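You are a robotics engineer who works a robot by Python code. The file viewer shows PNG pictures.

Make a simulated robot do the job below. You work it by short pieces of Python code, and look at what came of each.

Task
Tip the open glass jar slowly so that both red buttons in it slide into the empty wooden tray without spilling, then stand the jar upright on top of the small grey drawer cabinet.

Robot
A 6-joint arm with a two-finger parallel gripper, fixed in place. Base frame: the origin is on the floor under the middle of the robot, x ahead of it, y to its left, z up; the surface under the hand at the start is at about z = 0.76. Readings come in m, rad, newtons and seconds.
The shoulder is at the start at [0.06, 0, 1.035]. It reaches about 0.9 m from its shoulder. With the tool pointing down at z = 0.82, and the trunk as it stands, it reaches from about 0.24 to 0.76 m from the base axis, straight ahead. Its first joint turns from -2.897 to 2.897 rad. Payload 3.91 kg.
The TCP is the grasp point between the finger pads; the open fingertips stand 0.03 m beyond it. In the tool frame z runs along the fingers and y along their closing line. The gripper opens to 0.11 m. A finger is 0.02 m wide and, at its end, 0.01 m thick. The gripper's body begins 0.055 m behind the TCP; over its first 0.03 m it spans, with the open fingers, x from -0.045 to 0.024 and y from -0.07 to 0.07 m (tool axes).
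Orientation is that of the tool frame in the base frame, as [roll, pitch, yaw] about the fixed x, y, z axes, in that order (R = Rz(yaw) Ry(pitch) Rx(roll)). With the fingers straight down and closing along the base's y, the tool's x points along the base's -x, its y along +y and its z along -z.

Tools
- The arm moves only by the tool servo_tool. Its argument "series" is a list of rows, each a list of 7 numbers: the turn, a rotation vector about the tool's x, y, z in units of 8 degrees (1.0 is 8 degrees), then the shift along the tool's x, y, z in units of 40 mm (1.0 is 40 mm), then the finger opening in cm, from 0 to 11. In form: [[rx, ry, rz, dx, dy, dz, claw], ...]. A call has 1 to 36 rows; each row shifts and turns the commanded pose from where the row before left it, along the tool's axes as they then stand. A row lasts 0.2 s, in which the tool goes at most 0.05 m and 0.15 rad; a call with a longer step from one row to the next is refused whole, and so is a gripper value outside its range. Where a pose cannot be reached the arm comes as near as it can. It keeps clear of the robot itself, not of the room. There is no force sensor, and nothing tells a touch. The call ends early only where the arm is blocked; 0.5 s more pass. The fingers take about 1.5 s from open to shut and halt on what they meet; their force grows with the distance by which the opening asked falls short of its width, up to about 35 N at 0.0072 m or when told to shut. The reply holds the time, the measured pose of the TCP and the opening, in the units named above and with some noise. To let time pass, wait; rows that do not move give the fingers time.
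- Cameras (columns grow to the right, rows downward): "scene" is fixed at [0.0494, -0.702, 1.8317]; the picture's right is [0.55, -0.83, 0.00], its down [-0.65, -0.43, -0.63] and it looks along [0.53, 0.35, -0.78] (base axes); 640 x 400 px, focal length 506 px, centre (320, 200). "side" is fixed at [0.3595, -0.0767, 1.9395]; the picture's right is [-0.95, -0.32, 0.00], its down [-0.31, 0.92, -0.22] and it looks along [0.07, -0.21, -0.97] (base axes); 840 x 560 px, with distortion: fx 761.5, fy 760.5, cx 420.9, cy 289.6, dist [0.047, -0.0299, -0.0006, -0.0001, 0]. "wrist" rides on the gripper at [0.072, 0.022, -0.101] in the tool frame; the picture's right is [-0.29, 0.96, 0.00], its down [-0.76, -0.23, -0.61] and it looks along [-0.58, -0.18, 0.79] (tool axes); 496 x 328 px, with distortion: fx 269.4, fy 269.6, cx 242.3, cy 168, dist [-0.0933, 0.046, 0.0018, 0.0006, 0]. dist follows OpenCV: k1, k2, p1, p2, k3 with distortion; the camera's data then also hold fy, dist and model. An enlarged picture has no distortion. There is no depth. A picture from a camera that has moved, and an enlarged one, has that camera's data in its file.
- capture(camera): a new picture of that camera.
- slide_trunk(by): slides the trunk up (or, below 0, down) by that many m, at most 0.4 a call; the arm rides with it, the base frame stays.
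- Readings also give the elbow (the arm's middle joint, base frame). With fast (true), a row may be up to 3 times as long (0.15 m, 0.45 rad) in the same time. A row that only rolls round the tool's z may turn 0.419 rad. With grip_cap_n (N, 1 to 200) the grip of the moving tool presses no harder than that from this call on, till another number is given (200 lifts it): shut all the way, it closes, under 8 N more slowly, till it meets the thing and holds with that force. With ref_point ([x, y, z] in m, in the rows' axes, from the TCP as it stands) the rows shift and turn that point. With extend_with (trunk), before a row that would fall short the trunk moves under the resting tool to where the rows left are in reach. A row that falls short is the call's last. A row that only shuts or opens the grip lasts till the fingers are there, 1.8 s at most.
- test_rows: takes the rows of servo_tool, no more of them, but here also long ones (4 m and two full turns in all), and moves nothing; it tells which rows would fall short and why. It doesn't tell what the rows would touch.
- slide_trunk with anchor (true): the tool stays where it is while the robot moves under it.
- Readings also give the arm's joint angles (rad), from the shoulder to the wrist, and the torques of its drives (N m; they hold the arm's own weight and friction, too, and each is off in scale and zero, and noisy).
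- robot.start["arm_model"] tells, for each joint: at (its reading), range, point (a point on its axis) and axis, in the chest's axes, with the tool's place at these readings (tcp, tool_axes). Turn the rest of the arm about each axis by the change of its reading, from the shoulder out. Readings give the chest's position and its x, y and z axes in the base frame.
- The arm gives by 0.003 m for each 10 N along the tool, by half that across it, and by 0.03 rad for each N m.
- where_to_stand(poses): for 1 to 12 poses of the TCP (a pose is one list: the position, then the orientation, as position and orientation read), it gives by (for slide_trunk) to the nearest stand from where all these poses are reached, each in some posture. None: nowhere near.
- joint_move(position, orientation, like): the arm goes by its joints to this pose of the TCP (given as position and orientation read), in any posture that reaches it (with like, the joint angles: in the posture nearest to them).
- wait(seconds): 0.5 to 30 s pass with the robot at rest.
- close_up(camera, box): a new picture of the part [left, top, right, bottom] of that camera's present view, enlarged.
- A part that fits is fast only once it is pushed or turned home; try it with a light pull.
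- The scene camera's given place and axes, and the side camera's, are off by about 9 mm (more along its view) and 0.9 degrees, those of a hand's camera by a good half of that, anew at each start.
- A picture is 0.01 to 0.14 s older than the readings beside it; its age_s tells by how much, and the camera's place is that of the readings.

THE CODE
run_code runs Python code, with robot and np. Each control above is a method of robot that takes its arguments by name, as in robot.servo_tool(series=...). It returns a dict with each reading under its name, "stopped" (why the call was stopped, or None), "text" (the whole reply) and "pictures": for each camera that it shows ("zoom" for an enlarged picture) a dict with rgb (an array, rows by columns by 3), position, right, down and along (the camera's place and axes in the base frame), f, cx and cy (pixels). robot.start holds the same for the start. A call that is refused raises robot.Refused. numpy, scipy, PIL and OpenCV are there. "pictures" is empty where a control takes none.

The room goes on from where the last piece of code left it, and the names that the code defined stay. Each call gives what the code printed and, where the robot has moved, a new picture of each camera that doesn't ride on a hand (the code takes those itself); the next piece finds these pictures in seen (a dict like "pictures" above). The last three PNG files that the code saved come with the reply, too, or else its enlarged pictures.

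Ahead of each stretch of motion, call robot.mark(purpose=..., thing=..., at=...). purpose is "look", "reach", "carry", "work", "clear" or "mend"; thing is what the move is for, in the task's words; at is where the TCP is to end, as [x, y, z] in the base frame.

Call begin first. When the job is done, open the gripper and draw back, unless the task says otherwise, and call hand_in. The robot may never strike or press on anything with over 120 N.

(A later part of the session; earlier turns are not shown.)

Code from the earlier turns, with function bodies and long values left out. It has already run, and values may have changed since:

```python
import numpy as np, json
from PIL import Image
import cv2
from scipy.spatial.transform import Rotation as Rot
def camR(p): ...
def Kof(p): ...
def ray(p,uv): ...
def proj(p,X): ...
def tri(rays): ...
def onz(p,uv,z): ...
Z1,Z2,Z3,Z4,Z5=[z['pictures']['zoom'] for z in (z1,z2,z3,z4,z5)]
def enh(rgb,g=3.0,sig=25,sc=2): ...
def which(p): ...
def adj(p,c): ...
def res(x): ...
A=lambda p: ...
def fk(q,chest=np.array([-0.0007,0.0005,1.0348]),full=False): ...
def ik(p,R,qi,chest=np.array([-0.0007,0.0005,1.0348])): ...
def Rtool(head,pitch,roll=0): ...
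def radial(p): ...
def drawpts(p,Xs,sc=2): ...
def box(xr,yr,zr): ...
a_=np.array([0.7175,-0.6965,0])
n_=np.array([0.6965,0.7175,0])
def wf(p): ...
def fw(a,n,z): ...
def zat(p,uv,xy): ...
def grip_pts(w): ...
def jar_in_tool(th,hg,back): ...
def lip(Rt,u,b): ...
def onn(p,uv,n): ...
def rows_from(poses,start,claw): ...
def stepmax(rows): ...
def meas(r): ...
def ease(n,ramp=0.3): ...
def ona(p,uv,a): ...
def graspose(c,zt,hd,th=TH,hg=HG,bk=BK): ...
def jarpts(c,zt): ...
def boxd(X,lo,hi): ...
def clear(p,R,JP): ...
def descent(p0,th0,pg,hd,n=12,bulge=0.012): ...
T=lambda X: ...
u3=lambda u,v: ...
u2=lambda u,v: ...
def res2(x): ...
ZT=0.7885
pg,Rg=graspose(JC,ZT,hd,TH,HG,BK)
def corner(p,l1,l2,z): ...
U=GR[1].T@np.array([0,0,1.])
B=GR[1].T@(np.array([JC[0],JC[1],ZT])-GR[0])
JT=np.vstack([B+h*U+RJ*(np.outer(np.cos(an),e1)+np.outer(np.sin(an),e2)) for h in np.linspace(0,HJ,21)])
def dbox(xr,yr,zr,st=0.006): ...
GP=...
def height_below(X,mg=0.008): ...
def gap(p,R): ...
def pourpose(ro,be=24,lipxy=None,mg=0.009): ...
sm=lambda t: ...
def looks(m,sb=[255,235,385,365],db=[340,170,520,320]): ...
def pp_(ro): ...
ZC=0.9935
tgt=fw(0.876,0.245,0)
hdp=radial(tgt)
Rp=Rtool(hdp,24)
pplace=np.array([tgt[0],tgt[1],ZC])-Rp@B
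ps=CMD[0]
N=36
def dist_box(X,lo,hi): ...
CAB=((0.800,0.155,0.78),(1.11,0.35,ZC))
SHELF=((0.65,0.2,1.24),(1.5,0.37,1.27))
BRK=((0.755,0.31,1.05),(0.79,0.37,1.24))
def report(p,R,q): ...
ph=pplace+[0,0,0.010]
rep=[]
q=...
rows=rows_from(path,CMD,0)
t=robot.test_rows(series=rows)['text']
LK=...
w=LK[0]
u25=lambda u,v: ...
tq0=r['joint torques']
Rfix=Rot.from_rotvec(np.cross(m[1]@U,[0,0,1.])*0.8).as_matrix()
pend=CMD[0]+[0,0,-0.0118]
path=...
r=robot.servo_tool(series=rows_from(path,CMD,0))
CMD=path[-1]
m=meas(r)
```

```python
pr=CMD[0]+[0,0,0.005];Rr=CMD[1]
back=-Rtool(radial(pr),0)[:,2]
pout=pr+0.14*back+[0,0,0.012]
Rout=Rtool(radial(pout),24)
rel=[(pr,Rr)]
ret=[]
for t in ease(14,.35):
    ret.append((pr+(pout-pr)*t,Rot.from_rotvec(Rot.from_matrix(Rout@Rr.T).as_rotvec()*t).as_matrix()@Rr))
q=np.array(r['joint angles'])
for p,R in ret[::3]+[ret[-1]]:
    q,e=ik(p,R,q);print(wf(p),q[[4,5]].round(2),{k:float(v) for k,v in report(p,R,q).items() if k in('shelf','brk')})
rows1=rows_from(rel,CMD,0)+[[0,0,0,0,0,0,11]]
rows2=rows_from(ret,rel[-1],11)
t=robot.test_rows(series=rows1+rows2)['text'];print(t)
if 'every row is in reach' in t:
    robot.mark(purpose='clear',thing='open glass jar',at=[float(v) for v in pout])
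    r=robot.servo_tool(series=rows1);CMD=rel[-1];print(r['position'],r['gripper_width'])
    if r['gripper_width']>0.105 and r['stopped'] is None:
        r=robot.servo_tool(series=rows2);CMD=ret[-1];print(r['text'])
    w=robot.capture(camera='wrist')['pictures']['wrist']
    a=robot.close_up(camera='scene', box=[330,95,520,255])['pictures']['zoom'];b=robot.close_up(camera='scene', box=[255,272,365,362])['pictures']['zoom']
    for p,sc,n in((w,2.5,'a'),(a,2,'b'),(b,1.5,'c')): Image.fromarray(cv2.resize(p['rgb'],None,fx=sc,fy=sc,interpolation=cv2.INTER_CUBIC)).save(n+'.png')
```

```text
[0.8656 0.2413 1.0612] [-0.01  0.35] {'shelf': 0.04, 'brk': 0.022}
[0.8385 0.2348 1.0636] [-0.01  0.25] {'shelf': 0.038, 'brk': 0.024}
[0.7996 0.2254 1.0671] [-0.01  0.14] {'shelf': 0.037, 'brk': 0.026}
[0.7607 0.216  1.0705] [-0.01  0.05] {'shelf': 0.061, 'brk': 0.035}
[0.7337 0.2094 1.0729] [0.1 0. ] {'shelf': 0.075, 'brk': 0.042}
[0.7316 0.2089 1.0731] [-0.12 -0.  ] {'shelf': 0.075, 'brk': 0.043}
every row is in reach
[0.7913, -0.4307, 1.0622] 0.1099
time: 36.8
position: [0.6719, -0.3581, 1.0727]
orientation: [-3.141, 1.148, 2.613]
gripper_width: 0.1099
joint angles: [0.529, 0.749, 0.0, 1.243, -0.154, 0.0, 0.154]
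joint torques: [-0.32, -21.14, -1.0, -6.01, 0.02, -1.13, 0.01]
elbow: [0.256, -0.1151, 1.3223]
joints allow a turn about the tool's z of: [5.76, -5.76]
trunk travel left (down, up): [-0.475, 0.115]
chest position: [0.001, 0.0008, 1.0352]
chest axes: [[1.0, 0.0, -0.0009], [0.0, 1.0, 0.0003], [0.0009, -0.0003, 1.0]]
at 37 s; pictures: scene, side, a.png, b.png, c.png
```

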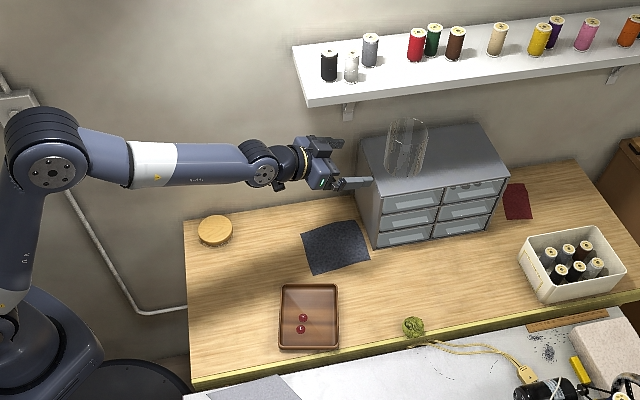

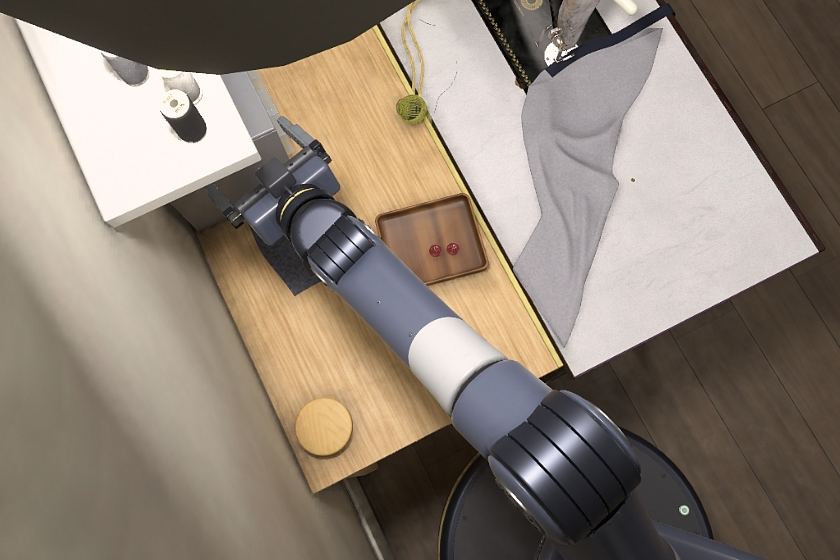

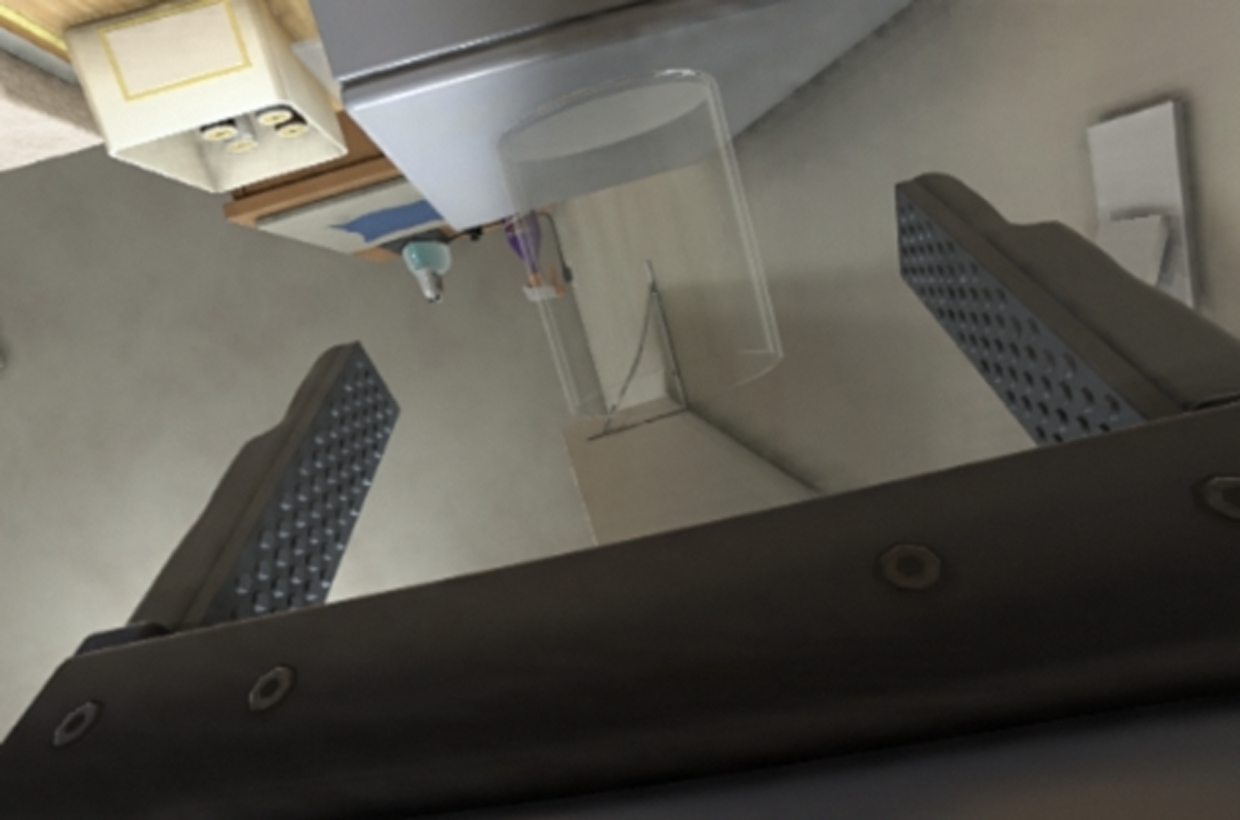

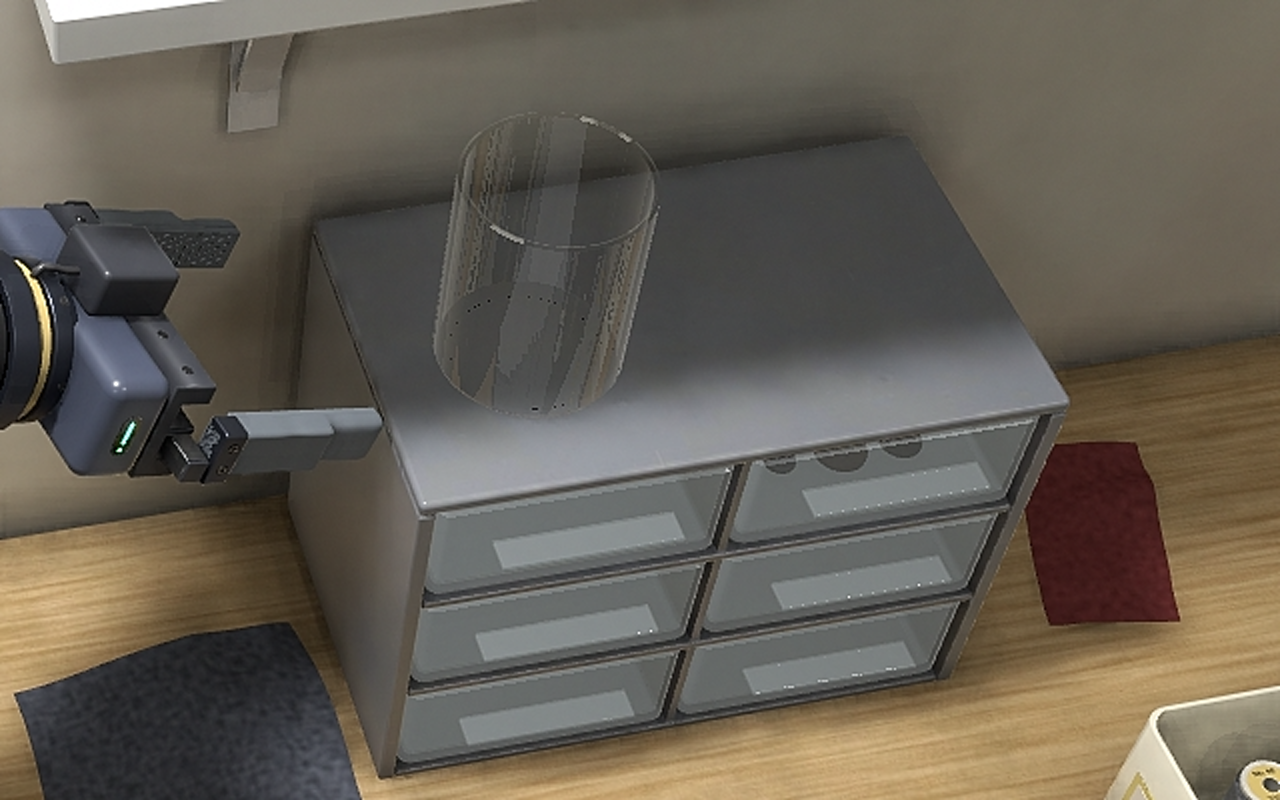

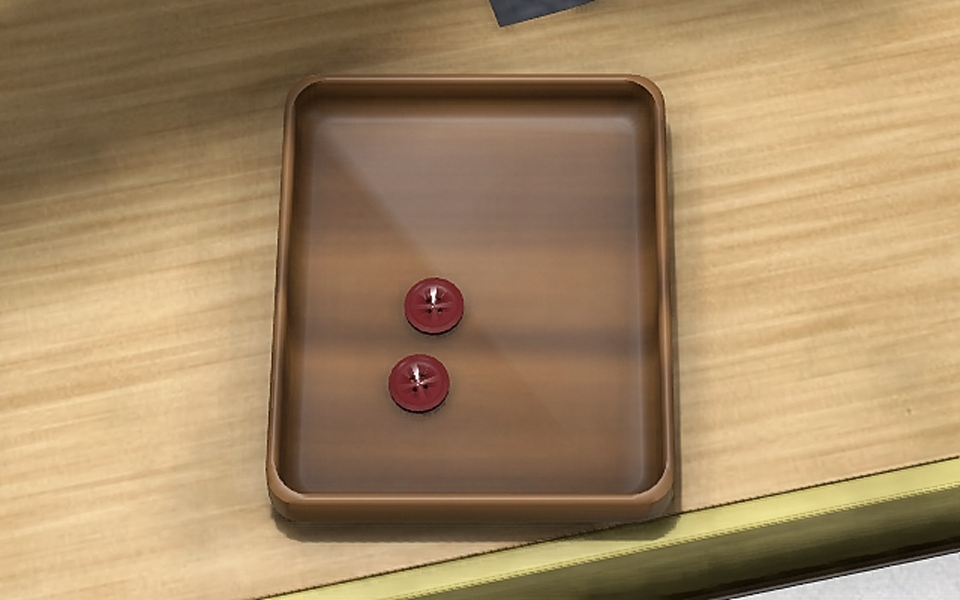

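Request:
hand_in()

```text
Handed in.
```

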